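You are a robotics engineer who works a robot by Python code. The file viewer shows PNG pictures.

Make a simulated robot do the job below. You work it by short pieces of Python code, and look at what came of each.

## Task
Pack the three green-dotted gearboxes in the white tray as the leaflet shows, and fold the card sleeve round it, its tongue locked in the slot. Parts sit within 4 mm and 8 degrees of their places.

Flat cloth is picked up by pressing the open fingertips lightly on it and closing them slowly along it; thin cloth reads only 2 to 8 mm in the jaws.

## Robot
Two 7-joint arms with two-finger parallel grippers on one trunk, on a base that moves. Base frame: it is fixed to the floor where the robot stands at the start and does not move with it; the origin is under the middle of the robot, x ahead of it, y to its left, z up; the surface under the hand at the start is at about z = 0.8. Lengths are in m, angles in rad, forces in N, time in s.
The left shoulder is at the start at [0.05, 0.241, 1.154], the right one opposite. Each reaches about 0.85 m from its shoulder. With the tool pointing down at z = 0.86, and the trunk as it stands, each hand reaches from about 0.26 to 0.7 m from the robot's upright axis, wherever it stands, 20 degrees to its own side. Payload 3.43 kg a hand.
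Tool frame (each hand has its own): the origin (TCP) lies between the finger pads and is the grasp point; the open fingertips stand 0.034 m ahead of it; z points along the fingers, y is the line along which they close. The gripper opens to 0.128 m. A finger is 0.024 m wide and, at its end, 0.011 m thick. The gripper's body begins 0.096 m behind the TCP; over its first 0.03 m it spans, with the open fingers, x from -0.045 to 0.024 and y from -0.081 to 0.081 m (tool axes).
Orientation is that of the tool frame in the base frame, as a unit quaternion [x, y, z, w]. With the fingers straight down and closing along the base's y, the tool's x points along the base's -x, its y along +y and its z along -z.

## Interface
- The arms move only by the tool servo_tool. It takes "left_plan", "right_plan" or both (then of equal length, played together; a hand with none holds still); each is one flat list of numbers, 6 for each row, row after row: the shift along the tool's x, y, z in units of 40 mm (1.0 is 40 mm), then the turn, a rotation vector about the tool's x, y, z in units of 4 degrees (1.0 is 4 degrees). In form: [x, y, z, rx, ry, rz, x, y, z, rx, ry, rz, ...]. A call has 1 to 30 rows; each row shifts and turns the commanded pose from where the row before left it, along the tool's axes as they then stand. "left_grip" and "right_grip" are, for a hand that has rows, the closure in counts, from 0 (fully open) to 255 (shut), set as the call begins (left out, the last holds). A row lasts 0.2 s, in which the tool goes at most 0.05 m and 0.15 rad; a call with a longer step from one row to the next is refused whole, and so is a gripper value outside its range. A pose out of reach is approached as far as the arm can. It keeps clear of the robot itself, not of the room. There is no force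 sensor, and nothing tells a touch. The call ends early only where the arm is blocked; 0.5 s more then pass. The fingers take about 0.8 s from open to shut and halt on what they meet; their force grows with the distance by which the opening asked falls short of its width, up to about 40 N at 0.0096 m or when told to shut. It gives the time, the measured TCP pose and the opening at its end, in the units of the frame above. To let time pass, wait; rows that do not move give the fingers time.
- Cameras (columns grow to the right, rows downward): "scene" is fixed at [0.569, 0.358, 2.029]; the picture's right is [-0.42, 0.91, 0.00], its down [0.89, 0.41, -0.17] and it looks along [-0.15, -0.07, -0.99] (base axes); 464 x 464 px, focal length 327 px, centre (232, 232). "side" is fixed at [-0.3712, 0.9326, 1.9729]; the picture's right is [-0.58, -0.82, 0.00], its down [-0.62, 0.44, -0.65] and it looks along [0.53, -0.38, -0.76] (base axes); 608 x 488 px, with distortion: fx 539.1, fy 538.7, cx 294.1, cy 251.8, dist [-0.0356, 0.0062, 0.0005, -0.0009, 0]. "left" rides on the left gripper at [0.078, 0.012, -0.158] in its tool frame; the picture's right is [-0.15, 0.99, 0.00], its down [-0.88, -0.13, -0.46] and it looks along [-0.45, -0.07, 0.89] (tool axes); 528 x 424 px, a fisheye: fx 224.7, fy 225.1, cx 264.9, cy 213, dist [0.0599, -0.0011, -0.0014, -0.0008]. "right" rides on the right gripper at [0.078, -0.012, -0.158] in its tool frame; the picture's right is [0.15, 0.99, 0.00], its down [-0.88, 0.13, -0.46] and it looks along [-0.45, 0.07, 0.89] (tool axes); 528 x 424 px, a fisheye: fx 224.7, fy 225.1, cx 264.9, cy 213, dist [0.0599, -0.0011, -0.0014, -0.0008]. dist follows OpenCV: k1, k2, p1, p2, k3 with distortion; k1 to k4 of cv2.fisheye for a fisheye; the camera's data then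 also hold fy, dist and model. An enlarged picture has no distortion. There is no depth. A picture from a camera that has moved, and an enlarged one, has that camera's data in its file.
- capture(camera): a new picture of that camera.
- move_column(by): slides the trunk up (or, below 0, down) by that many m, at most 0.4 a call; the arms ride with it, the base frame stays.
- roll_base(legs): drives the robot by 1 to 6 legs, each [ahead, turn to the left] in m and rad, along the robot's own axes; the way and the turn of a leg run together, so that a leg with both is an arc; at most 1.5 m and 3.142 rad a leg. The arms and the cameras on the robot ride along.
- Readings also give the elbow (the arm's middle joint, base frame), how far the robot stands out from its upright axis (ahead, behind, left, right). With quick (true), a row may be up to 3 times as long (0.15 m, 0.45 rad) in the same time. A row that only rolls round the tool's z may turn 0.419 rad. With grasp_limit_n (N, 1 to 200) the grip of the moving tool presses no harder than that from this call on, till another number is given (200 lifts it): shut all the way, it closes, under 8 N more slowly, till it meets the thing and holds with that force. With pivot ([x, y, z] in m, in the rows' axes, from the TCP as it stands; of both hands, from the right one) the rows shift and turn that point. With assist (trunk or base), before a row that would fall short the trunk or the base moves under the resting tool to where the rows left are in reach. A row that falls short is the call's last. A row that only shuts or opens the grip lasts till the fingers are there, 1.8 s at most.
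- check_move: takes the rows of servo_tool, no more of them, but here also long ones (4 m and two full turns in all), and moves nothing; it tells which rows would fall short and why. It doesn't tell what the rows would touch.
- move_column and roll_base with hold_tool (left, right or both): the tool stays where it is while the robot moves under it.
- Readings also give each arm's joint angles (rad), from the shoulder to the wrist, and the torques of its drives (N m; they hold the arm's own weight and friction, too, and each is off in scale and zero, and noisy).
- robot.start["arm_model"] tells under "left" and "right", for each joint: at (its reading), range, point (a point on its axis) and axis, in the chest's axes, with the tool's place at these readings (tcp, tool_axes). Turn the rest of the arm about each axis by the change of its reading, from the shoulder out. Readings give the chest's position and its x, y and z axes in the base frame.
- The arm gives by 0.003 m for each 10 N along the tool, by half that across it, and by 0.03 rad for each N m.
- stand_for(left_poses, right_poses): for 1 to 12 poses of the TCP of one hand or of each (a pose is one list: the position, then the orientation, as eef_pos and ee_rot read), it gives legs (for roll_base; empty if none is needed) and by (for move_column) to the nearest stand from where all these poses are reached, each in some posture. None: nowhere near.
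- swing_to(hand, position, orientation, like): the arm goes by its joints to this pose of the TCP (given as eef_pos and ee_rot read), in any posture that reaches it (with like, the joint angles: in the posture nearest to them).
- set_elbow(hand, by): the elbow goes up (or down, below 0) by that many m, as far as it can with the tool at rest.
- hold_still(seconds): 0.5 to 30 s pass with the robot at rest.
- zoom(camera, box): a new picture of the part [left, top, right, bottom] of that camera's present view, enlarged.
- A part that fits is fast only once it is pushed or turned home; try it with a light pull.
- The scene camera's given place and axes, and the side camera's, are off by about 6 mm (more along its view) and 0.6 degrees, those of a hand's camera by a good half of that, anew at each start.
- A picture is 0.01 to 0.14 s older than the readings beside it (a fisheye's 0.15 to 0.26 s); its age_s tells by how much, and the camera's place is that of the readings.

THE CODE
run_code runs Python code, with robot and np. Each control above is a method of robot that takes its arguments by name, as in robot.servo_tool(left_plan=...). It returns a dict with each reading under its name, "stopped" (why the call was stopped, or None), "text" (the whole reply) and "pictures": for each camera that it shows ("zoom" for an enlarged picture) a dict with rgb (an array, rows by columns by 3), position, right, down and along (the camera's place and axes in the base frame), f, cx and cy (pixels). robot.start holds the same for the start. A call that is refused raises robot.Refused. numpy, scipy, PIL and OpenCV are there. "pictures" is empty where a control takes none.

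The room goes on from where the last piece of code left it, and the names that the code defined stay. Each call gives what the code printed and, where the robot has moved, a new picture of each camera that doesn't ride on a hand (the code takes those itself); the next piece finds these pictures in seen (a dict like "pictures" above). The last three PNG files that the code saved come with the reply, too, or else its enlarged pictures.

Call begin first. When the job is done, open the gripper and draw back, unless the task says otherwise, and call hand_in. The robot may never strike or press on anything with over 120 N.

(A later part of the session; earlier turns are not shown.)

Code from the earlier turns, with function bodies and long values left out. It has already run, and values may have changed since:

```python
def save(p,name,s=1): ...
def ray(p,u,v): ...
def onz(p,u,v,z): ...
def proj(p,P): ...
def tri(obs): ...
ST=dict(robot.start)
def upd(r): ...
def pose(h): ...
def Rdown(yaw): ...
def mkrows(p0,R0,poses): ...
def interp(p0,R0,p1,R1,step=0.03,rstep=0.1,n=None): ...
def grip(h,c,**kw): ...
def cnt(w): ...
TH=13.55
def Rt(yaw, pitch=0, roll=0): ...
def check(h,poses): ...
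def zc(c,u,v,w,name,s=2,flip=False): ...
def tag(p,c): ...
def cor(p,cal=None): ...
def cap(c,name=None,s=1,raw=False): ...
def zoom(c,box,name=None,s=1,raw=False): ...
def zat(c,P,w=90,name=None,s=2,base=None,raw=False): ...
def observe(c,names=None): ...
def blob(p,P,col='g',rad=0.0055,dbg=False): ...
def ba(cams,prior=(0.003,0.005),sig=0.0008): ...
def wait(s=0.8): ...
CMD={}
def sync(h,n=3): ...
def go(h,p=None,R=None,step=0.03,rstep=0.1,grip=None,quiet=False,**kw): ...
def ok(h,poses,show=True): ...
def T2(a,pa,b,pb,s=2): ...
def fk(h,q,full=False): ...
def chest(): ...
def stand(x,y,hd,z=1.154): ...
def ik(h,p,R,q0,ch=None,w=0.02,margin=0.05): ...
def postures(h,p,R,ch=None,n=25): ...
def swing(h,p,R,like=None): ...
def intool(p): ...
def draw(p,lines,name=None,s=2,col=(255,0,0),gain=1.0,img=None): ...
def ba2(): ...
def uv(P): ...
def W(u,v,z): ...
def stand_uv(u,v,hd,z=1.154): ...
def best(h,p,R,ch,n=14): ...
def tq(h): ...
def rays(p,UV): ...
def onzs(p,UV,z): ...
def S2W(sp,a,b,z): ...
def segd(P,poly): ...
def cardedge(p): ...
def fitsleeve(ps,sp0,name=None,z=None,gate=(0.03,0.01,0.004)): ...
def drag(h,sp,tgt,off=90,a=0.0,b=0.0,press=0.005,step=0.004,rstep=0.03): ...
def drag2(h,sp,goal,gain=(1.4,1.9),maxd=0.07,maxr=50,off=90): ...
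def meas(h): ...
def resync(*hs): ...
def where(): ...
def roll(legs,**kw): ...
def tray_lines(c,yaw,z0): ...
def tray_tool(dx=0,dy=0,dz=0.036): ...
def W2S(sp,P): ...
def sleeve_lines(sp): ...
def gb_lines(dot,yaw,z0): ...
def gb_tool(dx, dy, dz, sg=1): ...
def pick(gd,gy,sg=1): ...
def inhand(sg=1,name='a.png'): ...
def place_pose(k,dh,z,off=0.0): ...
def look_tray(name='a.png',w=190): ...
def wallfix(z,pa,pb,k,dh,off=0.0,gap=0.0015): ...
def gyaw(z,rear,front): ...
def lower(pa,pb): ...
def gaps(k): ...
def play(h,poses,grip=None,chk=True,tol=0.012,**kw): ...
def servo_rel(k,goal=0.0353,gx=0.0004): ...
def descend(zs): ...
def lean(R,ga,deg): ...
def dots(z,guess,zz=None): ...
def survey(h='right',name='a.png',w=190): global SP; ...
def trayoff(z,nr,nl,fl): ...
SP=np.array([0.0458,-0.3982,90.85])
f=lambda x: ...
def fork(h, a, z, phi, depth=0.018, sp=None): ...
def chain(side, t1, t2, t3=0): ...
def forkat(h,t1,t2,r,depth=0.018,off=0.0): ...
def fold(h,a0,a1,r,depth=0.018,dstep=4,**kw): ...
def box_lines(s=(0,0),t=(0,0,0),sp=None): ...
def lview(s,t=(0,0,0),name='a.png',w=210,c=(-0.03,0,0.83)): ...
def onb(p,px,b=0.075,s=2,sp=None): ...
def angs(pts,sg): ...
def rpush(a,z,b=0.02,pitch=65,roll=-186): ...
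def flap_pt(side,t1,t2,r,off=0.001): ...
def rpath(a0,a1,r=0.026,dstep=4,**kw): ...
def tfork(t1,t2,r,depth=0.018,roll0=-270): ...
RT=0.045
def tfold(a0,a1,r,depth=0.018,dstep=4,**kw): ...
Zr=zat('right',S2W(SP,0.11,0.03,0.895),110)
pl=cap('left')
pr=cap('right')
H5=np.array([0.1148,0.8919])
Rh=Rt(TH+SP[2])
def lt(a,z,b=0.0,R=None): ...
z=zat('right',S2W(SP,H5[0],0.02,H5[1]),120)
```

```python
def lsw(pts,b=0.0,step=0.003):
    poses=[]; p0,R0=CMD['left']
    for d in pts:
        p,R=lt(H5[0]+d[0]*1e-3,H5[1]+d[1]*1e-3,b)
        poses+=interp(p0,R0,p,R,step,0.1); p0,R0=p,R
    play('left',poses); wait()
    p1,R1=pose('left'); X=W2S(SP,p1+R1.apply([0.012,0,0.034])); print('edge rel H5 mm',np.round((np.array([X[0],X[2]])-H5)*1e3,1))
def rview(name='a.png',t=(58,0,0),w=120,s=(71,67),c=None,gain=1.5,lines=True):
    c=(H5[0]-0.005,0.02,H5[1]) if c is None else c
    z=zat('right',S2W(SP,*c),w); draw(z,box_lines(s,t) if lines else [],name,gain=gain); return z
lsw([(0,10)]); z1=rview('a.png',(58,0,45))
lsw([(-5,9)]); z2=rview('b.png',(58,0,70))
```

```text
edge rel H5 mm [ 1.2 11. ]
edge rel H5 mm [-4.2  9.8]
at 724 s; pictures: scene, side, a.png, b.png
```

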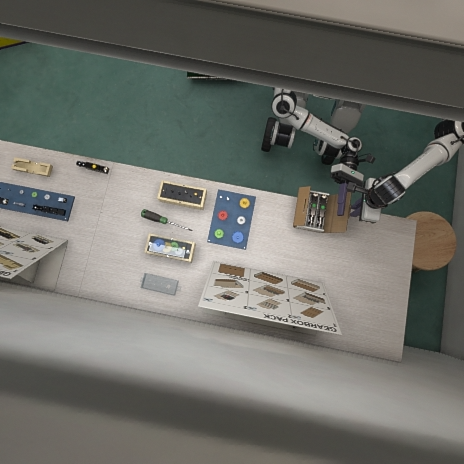

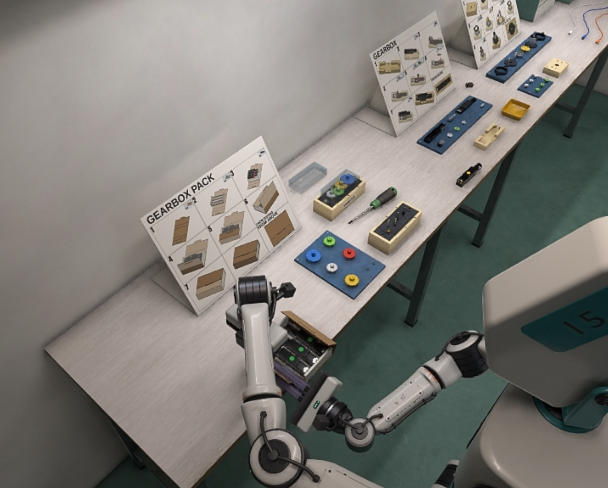

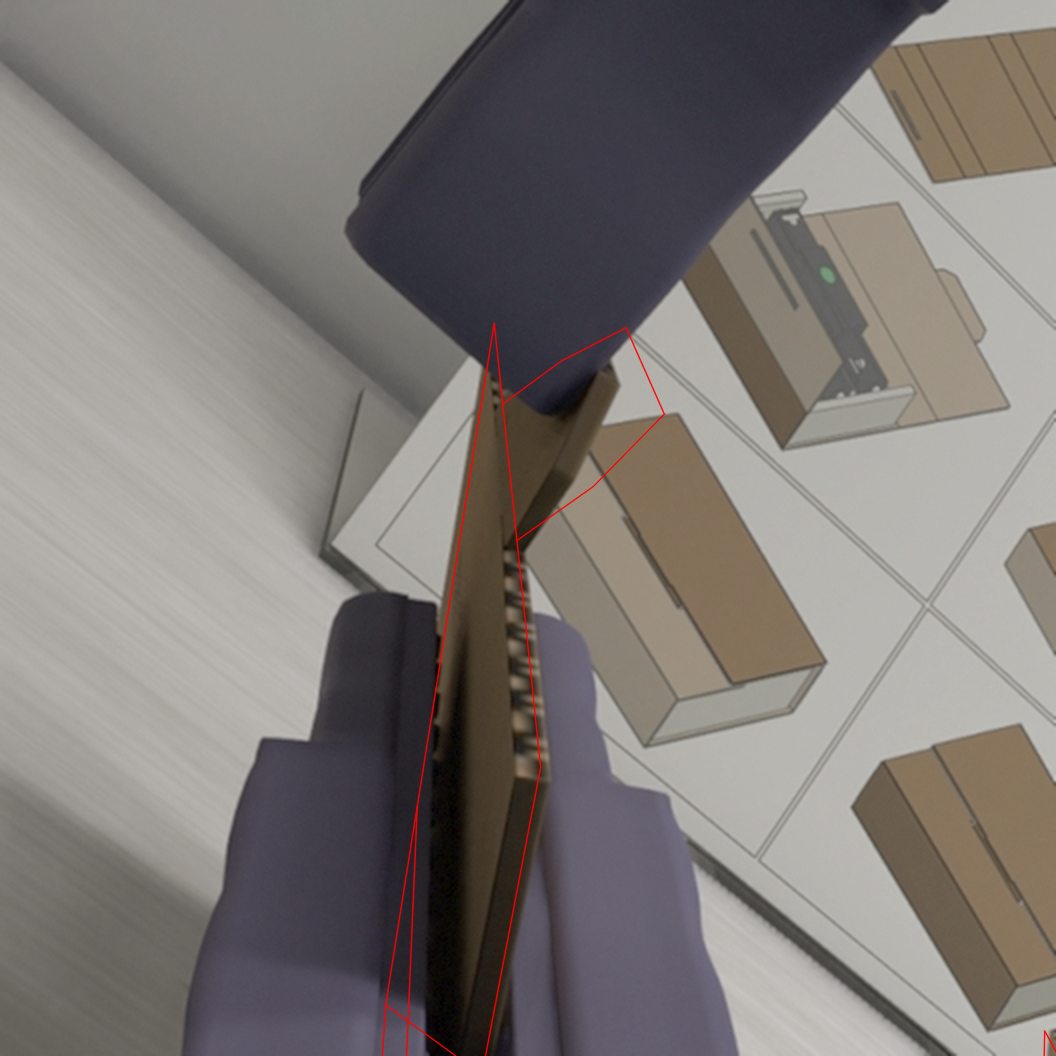

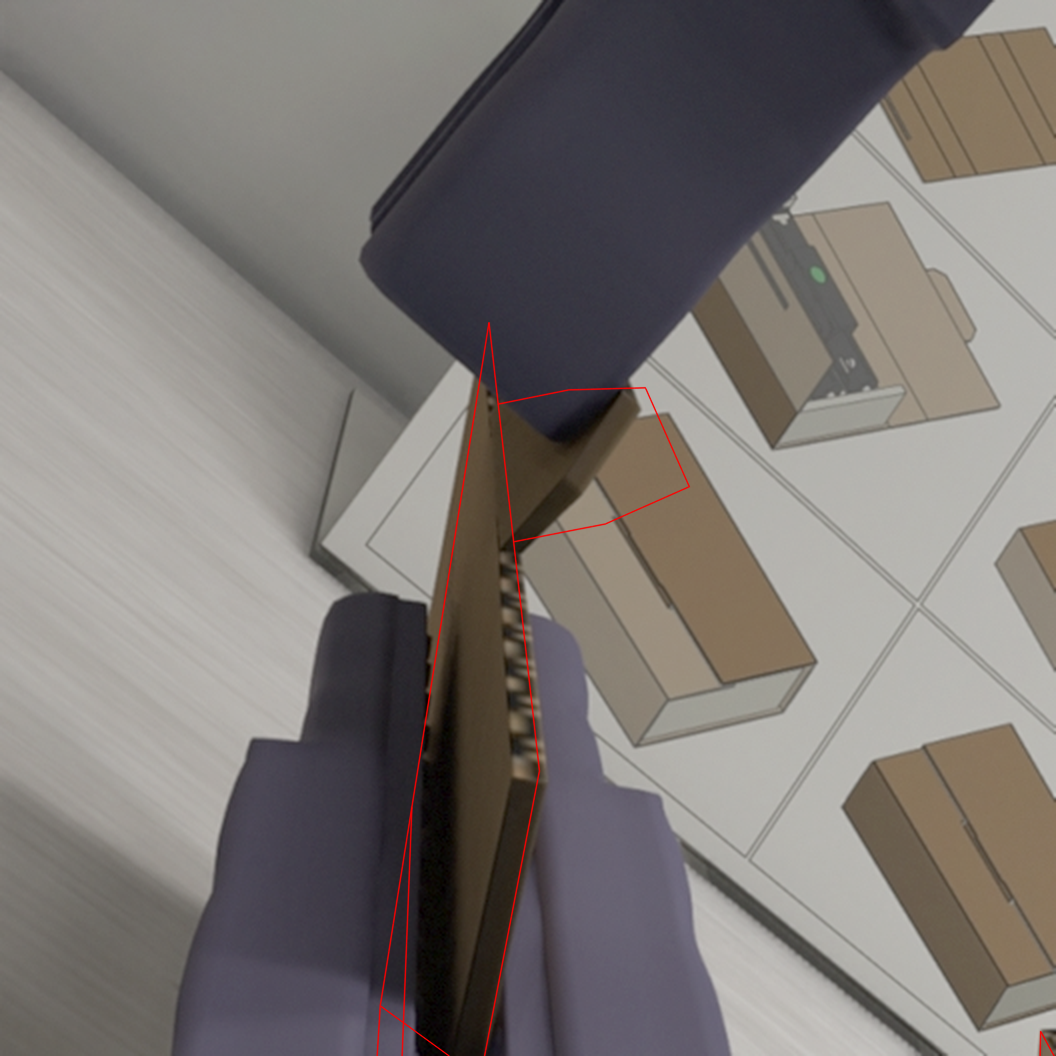

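```python
print(W2S(SP,pose('right')[0]),W2S(SP,CMD['right'][0]),np.degrees((pose('right')[1]*CMD['right'][1].inv()).as_rotvec()))
pts=[onb(z2,(528,775)),onb(z2,(510,548),b=0.0262),onb(z2,(572,488),b=0.0262),onb(z2,(632,405),b=0.02)]
print(np.round(np.array(pts)*1e3,1)); angs(pts[1:],1)
print('finger corner',onb(z2,(555,440),b=0.018),onb(z2,(360,260),b=0.018))
print(tq('left'),tq('right'))
z=zat('left',S2W(SP,0.08,0,0.87),260); draw(z,box_lines((71,67),(58,0,45)),'a.png',gain=1.3)
z=zat('side',S2W(SP,0.03,0,0.85),130,'c.png')
```

```text
[0.0969 0.0191 0.8664] [0.0977 0.021  0.8701] [ 0.1777 -0.0984 -0.0891]
[[113.  893.3]
 [112.5 893.4]
 [112.  900.8]
 [111.6 908.5]]
pts [[112.5, 893.4], [112.0, 900.8], [111.6, 908.5]] len [7.4 7.8] angles [94.  -0.7]
finger corner [0.1142 0.9016] [0.137  0.9022]
[11.88 -4.97  7.61  1.84  1.17 -1.51  0.09] [ 8.46 -8.45  3.64  3.56 -0.63  0.79  0.02]
at 724 s; pictures: a.png, c.png
```

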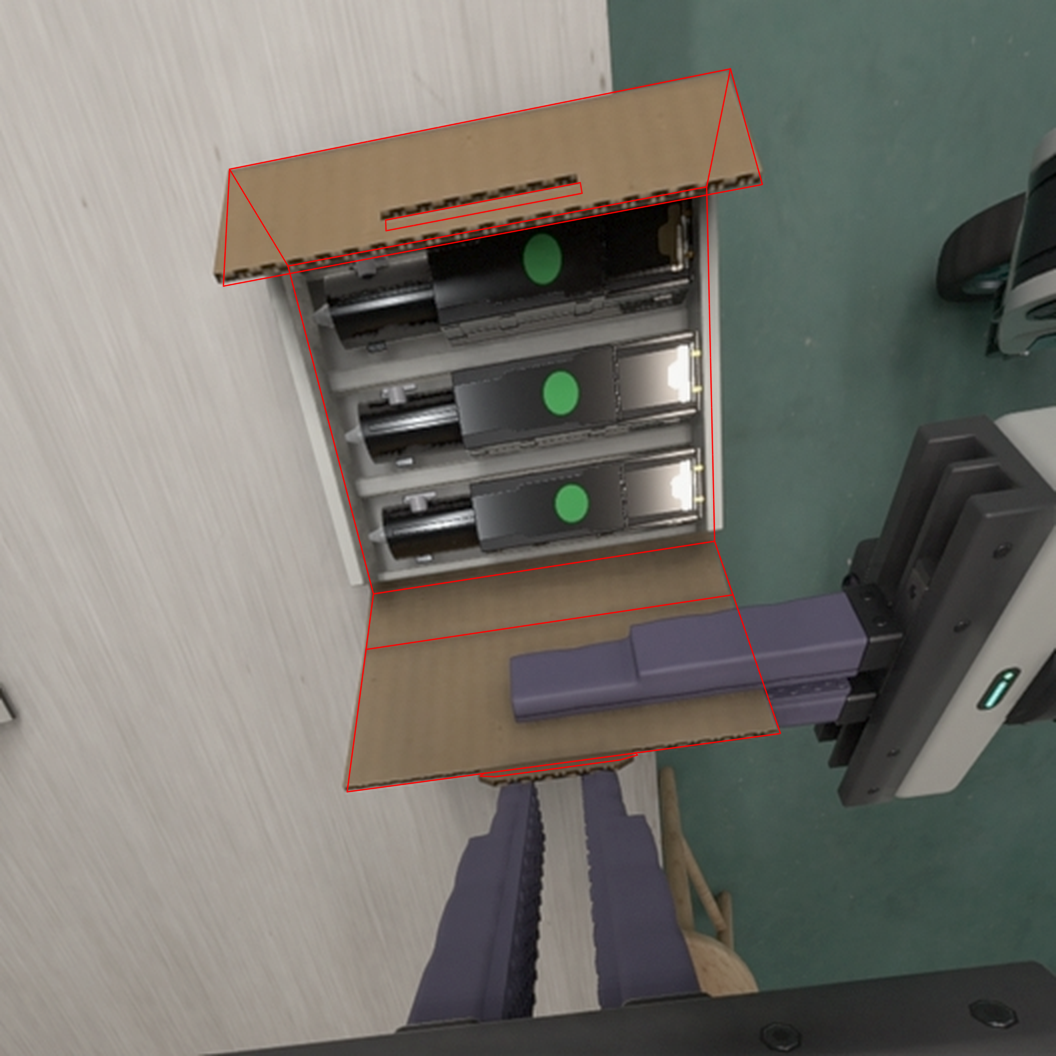

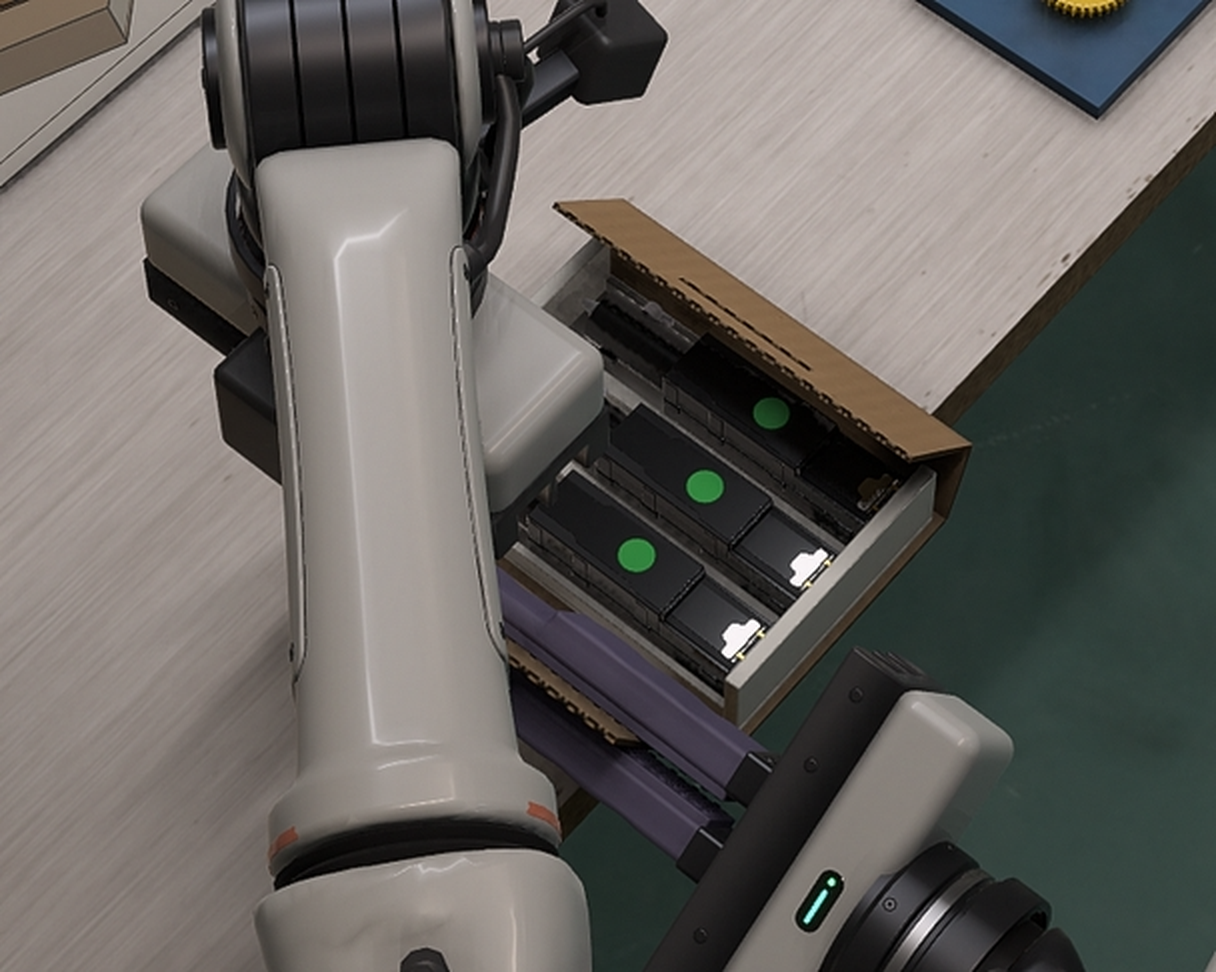

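```python
H5=np.array([0.1091,0.8927])
lsw([(-4,8.5),(-7,7)]); z1=rview('a.png',(58,0,75),c=(0.108,0.02,0.893))
lsw([(-9.5,4.5),(-10.5,3)]); z2=rview('b.png',(58,0,105),c=(0.108,0.02,0.893))
print(W2S(SP,pose('right')[0]),tq('left'),tq('right'))
```

```text
edge rel H5 mm [-1.  7.]
edge rel H5 mm [-2.1  4.8]
[0.0929 0.0185 0.8678] [ 11.07 -10.44   8.61   3.     2.79  -3.35   0.11] [  7.6  -11.6    1.98   5.01  -0.41   2.3   -0.06]
at 728 s; pictures: scene, side, a.png, b.png
```

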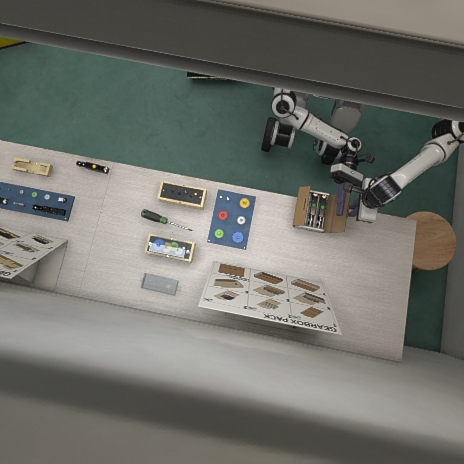

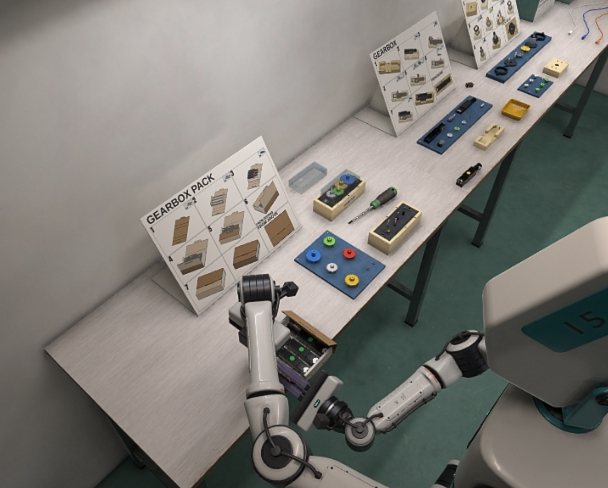

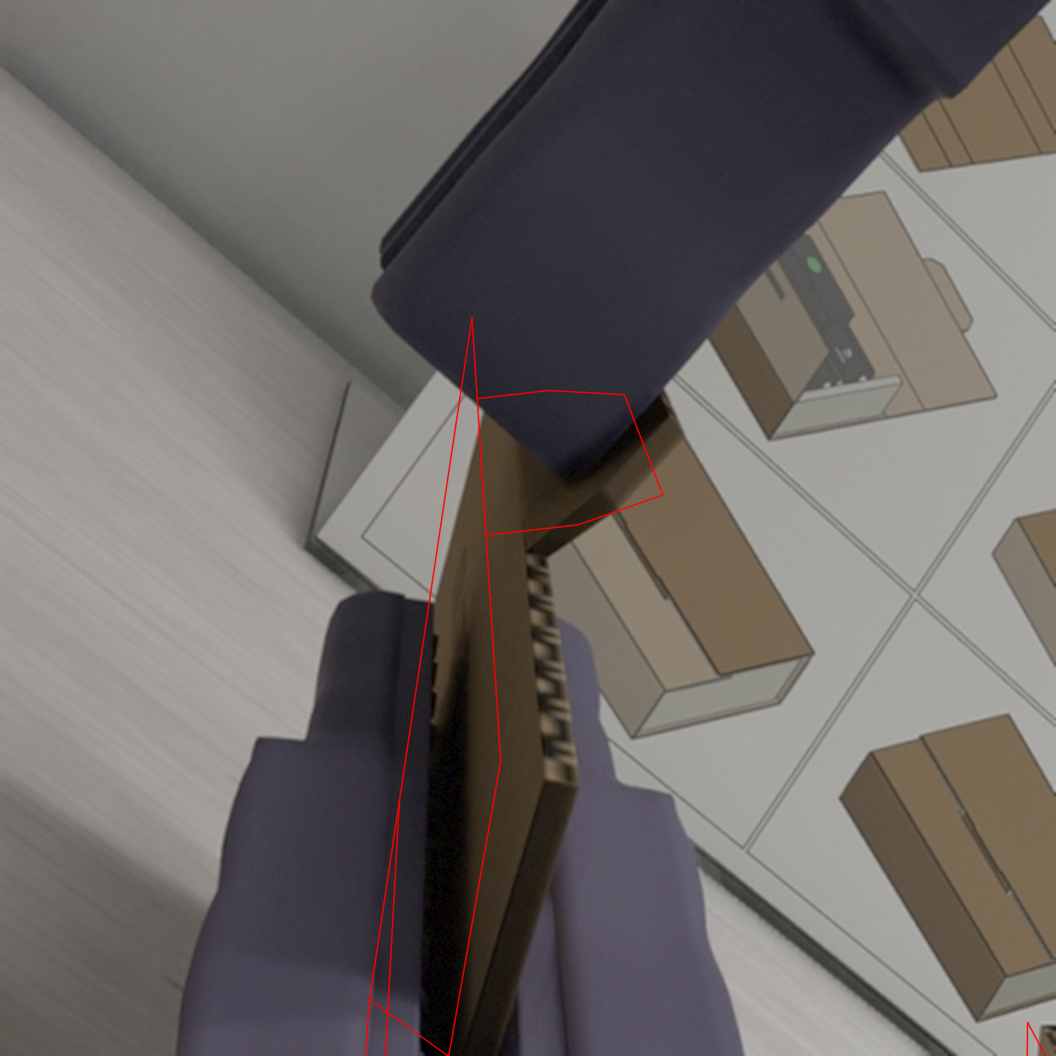

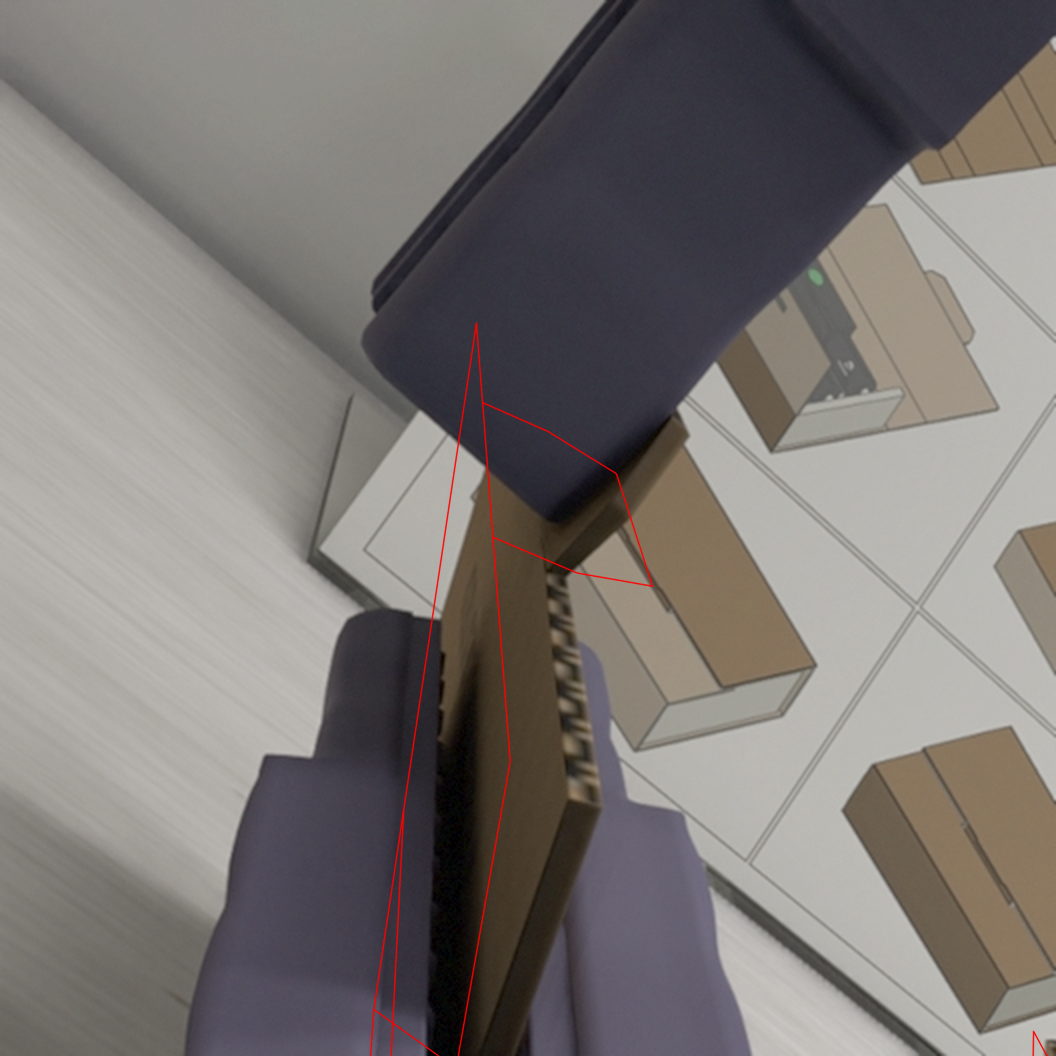

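```python
lsw([(0,6),(8,9),(14,12)]); z1=rview('a.png',(58,0,20),c=(0.108,0.02,0.893))
print(W2S(SP,pose('right')[0]),tq('left'),tq('right'))
z=zat('left',S2W(SP,0.08,0,0.87),260); draw(z,box_lines((71,67),(58,0,20)),'b.png',gain=1.3)
```

```text
edge rel H5 mm [12.3 12. ]
[0.0981 0.0194 0.8671] [12.73 -0.19  7.29  0.64  0.06 -0.04 -0.03] [10.04 -6.85  4.94  3.23 -1.1  -0.17  0.02]
at 731 s; pictures: scene, side, a.png, b.png
```

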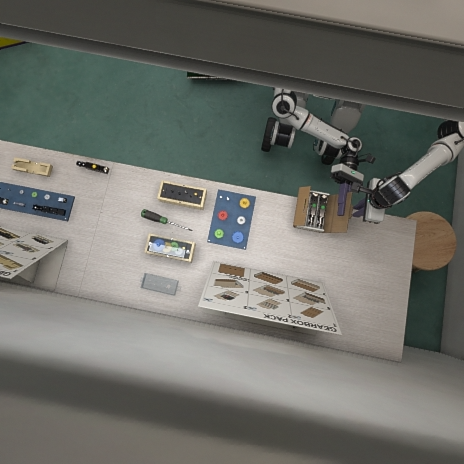

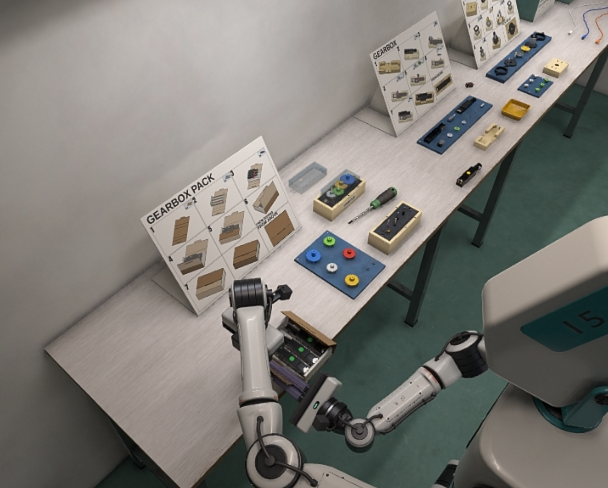

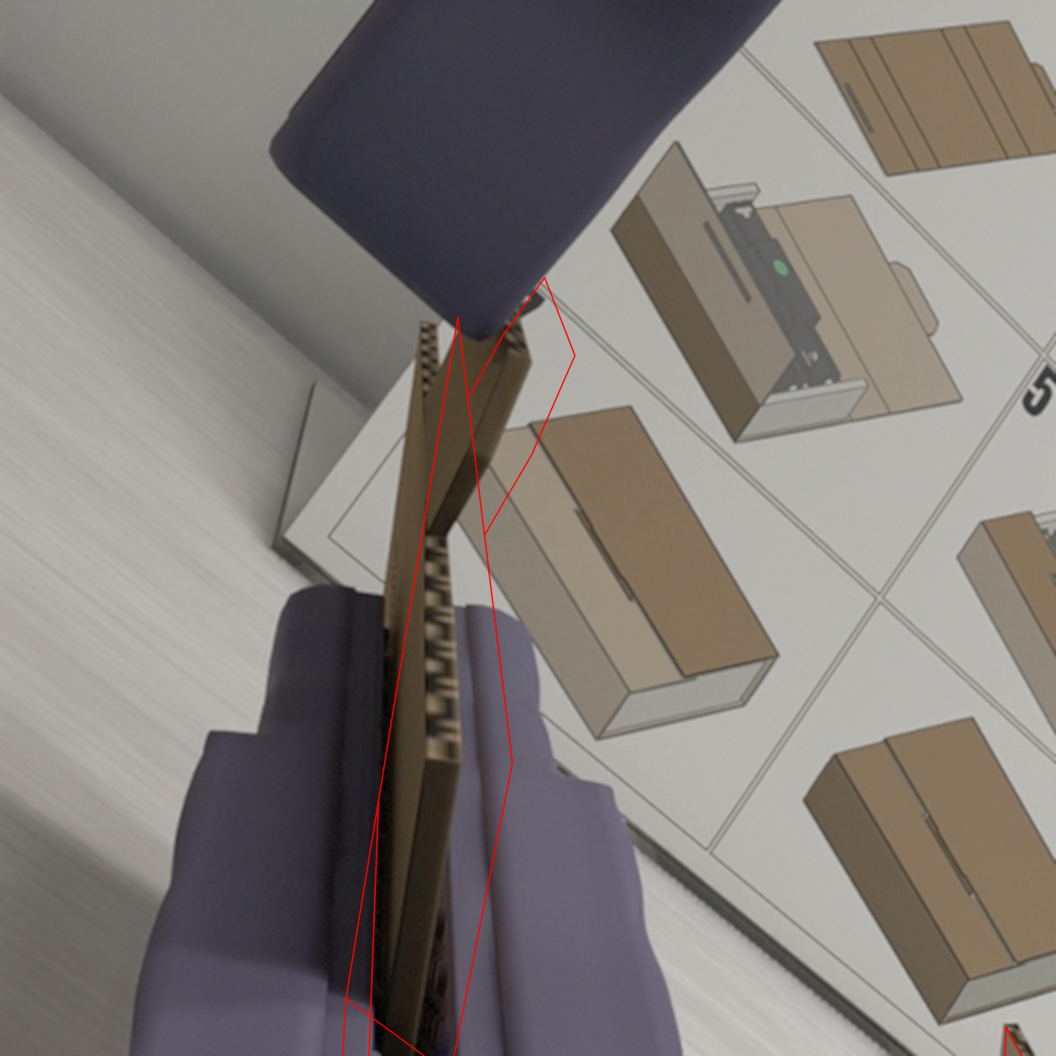

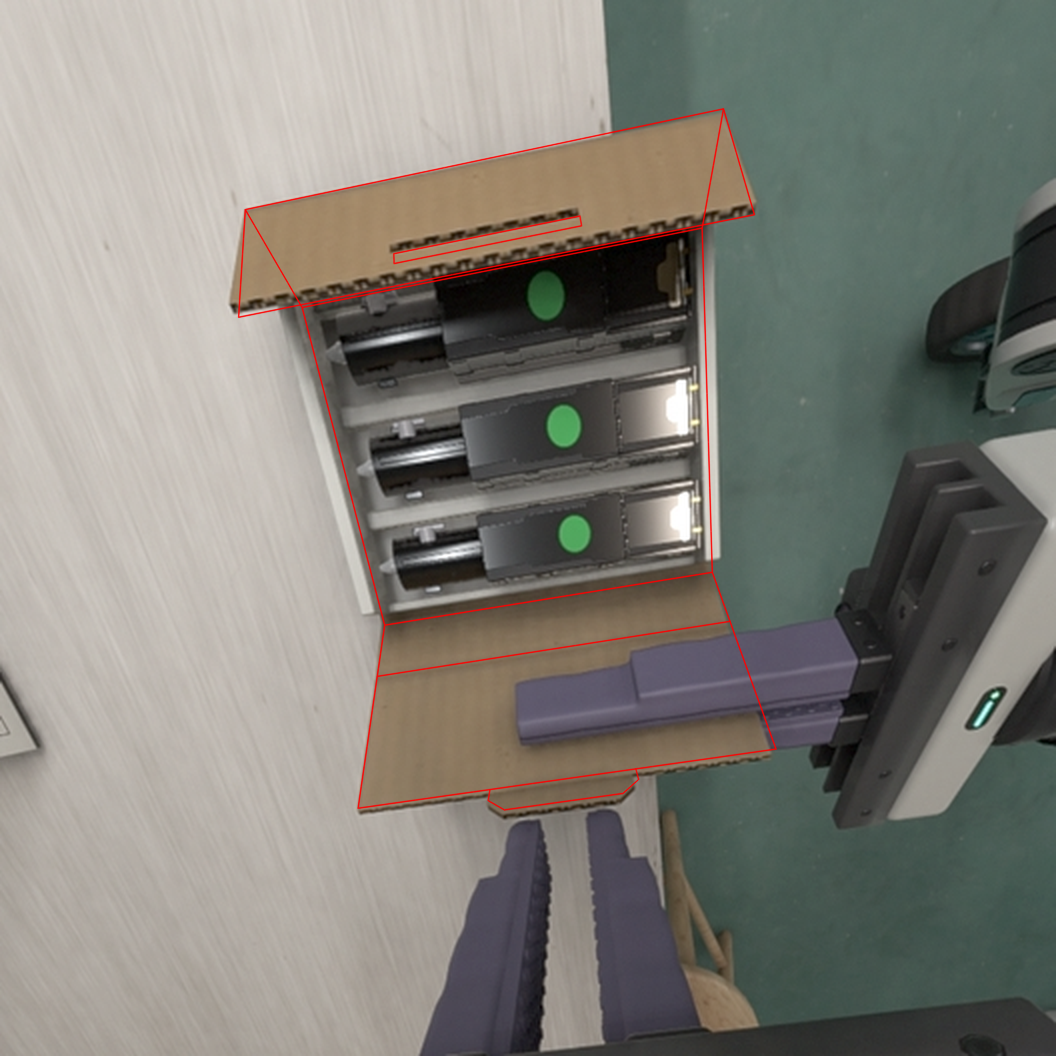

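```python
H5=np.array([0.1123,0.8935])
lsw([(10,12),(-7,12)]); z1=rview('a.png',(58,0,50),c=(0.108,0.02,0.893))
print(tq('left'),tq('right'))
lsw([(-13,11.5)]); z2=rview('b.png',(58,0,70),c=(0.108,0.02,0.893))
print(W2S(SP,pose('right')[0]),tq('left'),tq('right'))
```

```text
edge rel H5 mm [-6.6 13. ]
[12.1  -1.62  7.39  1.26  0.58 -0.71 -0.03] [ 9.54 -8.11  4.65  3.81 -0.99  0.31  0.03]
edge rel H5 mm [-14.7  12.1]
[0.0979 0.0195 0.8674] [12.35  0.05  6.41  1.45  0.1  -0.38  0.01] [ 9.9  -6.46  4.71  2.81 -1.05 -0.19  0.06]
at 736 s; pictures: scene, side, a.png, b.png
```

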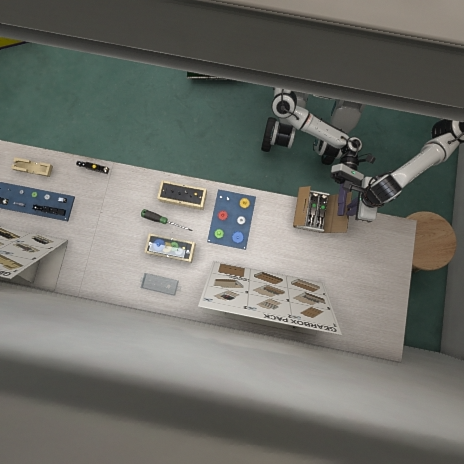

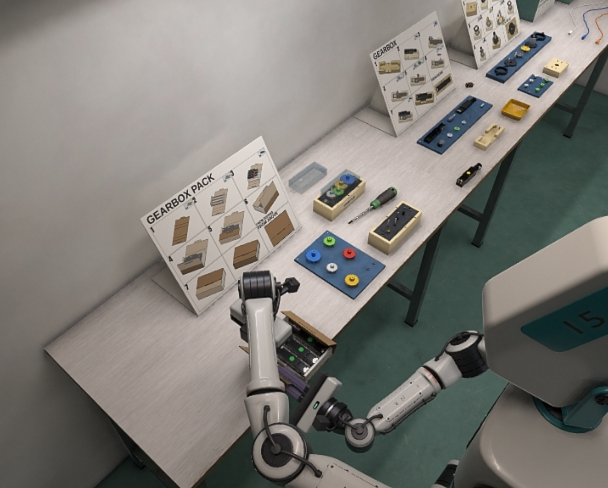

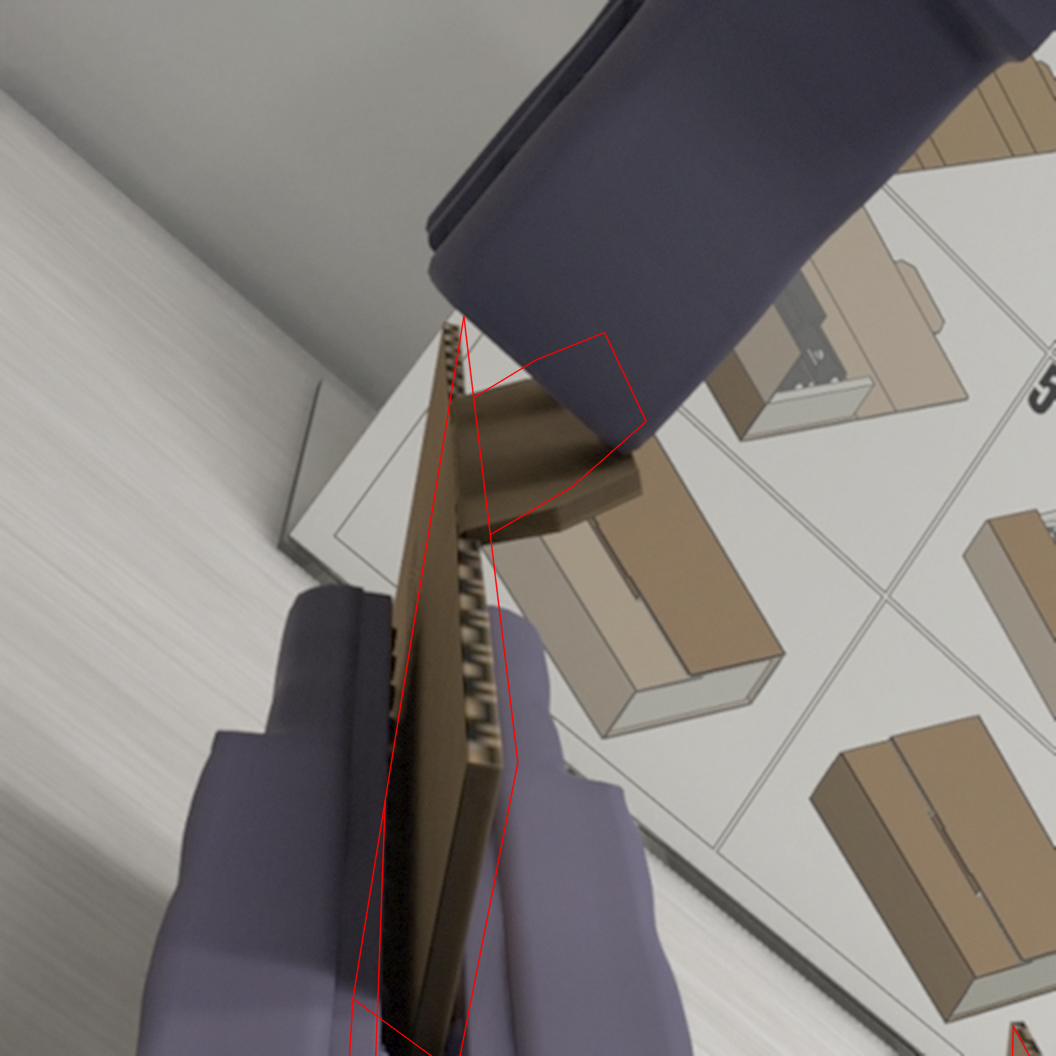

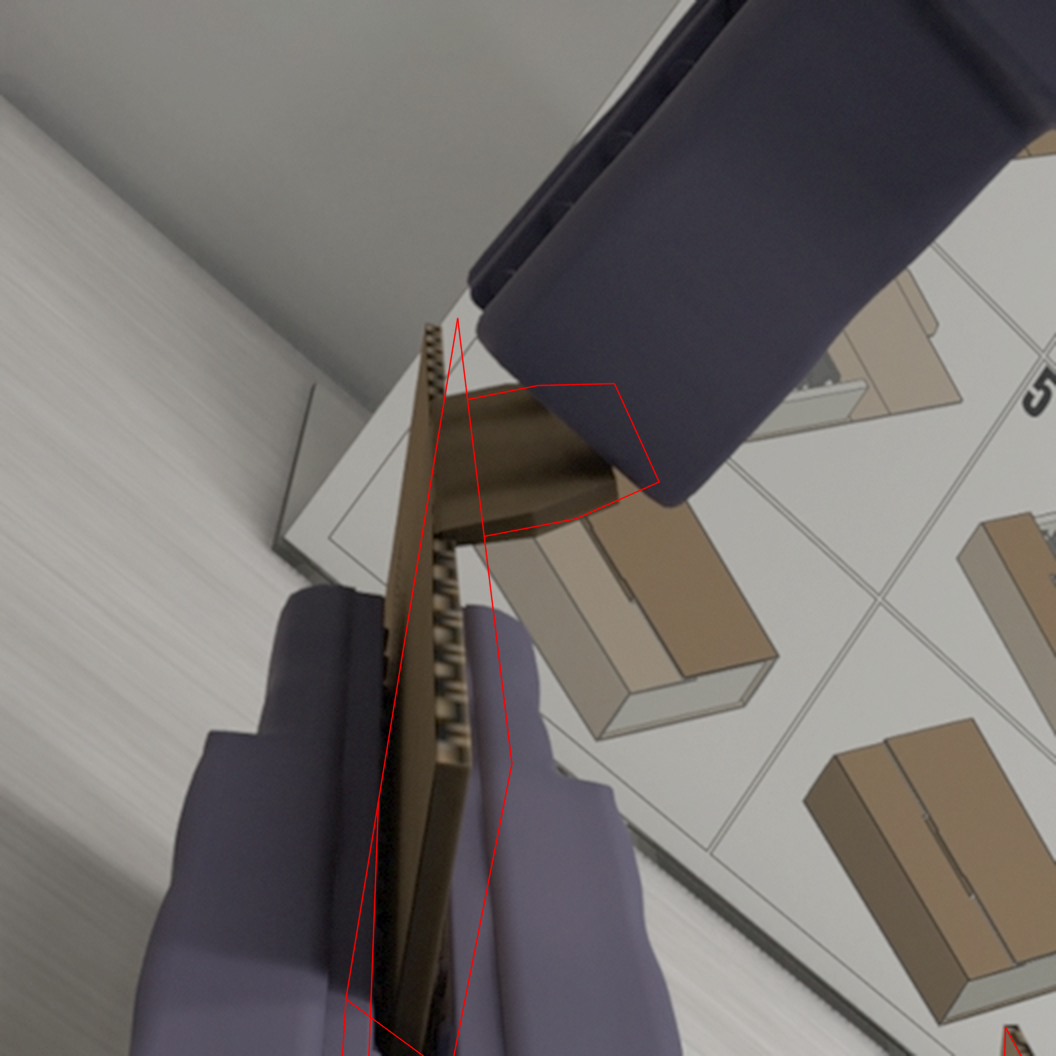

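```python
lsw([(-15,8),(-16.5,4)]); z1=rview('a.png',(58,0,100),c=(0.108,0.02,0.893))
print(tq('left'),tq('right'))
lsw([(-17,0)]); z2=rview('b.png',(58,0,120),c=(0.108,0.02,0.893))
print(W2S(SP,pose('right')[0]),tq('left'),tq('right'))
```

```text
edge rel H5 mm [-18.2   4.6]
[11.7   0.37  5.92  0.8  -0.05  0.07  0.01] [11.07 -6.95  5.95  3.46 -1.46 -0.56  0.12]
edge rel H5 mm [-18.2   1.7]
[0.098  0.0196 0.8668] [11.46  1.7   5.63  0.81 -0.27  0.44 -0.05] [11.66 -6.06  6.41  3.4  -1.59 -0.63  0.13]
at 740 s; pictures: scene, side, a.png, b.png
```

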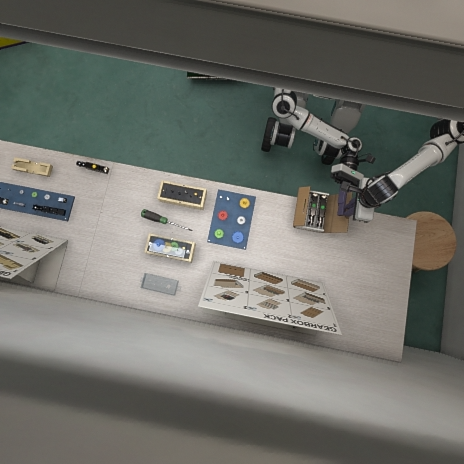

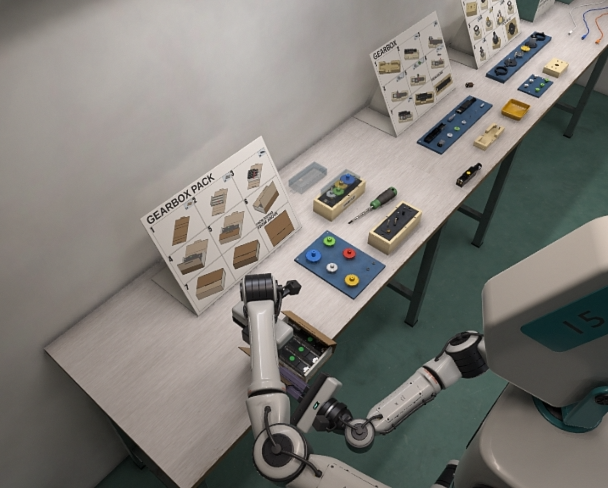

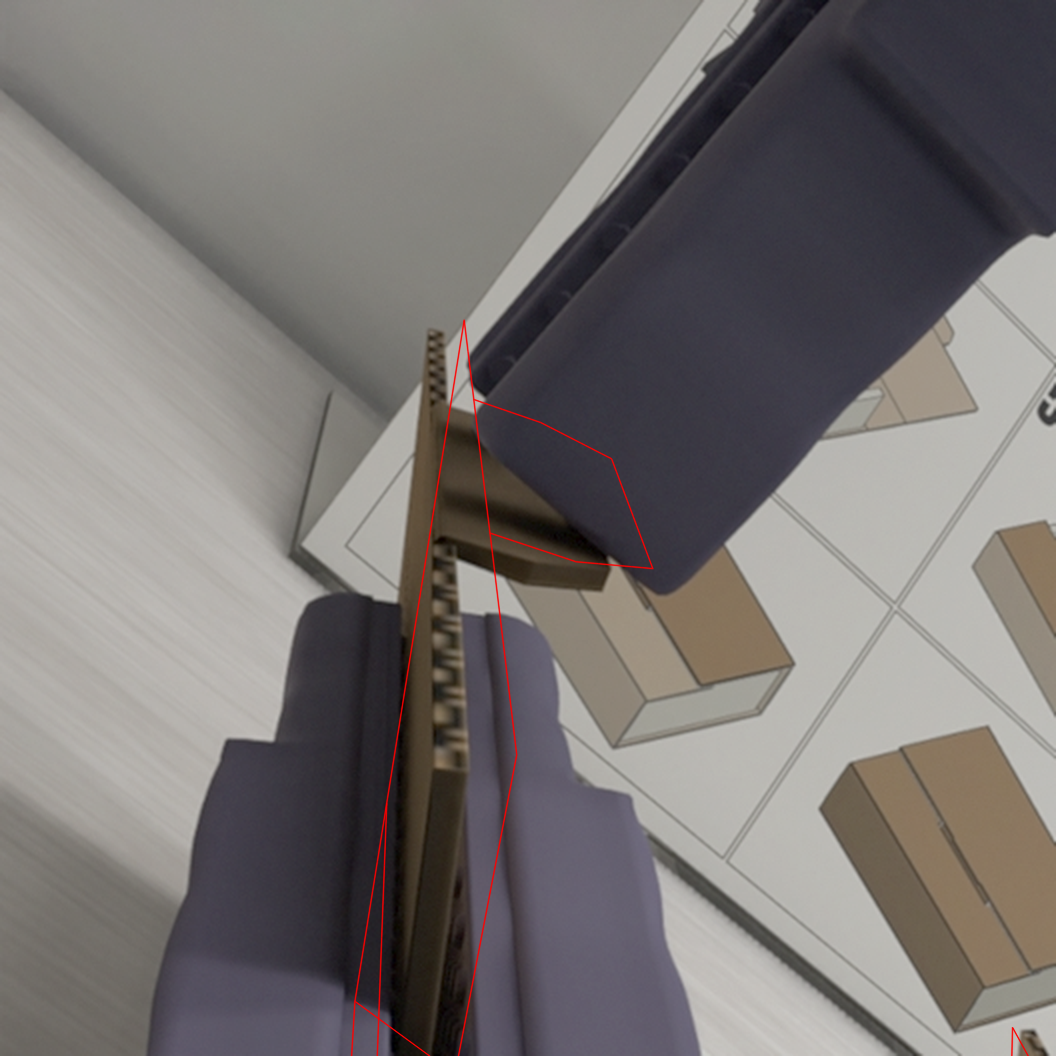

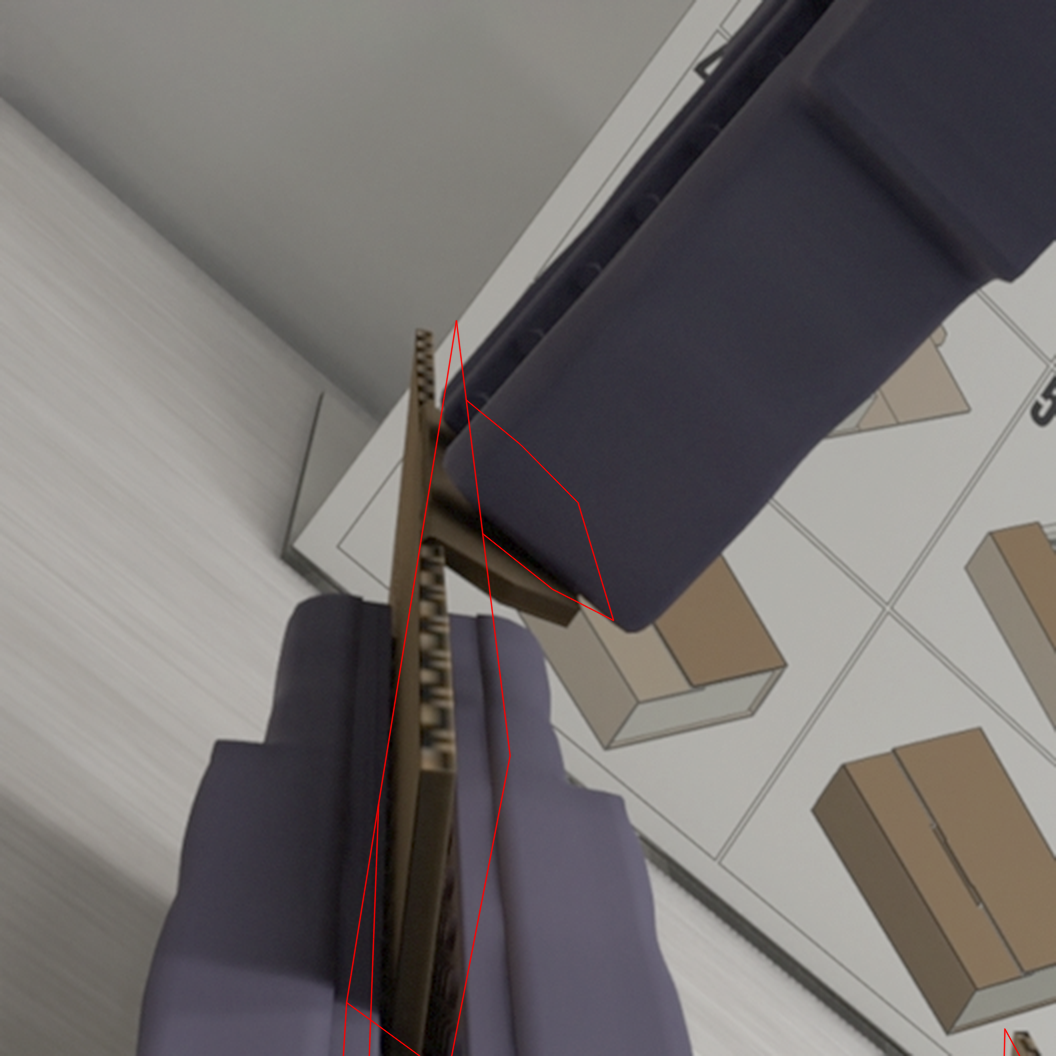

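```python
pts=[onb(z2,(437,768)),onb(z2,(434,540),b=0.0262),onb(z2,(574,612),b=0.02)]
print(np.round(np.array(pts)*1e3,1)); angs(pts[1:],1)
lsw([(-17,-1)]); wait(4)
z2=rview('b.png',(58,0,120),c=(0.108,0.02,0.893))
lsw([(-16.5,4),(-14,10),(-12,16)]); wait(1)
z1=rview('a.png',(58,0,95),c=(0.108,0.02,0.893))
```

```text
[[115.6 890.4]
 [115.5 890.8]
 [100.  892.8]]
pts [[115.5, 890.8], [100.0, 892.8]] len [15.6] angles [172.8]
edge rel H5 mm [-19.    0.2]
edge rel H5 mm [-13.   16.1]
at 749 s; pictures: scene, side, b.png, a.png
```

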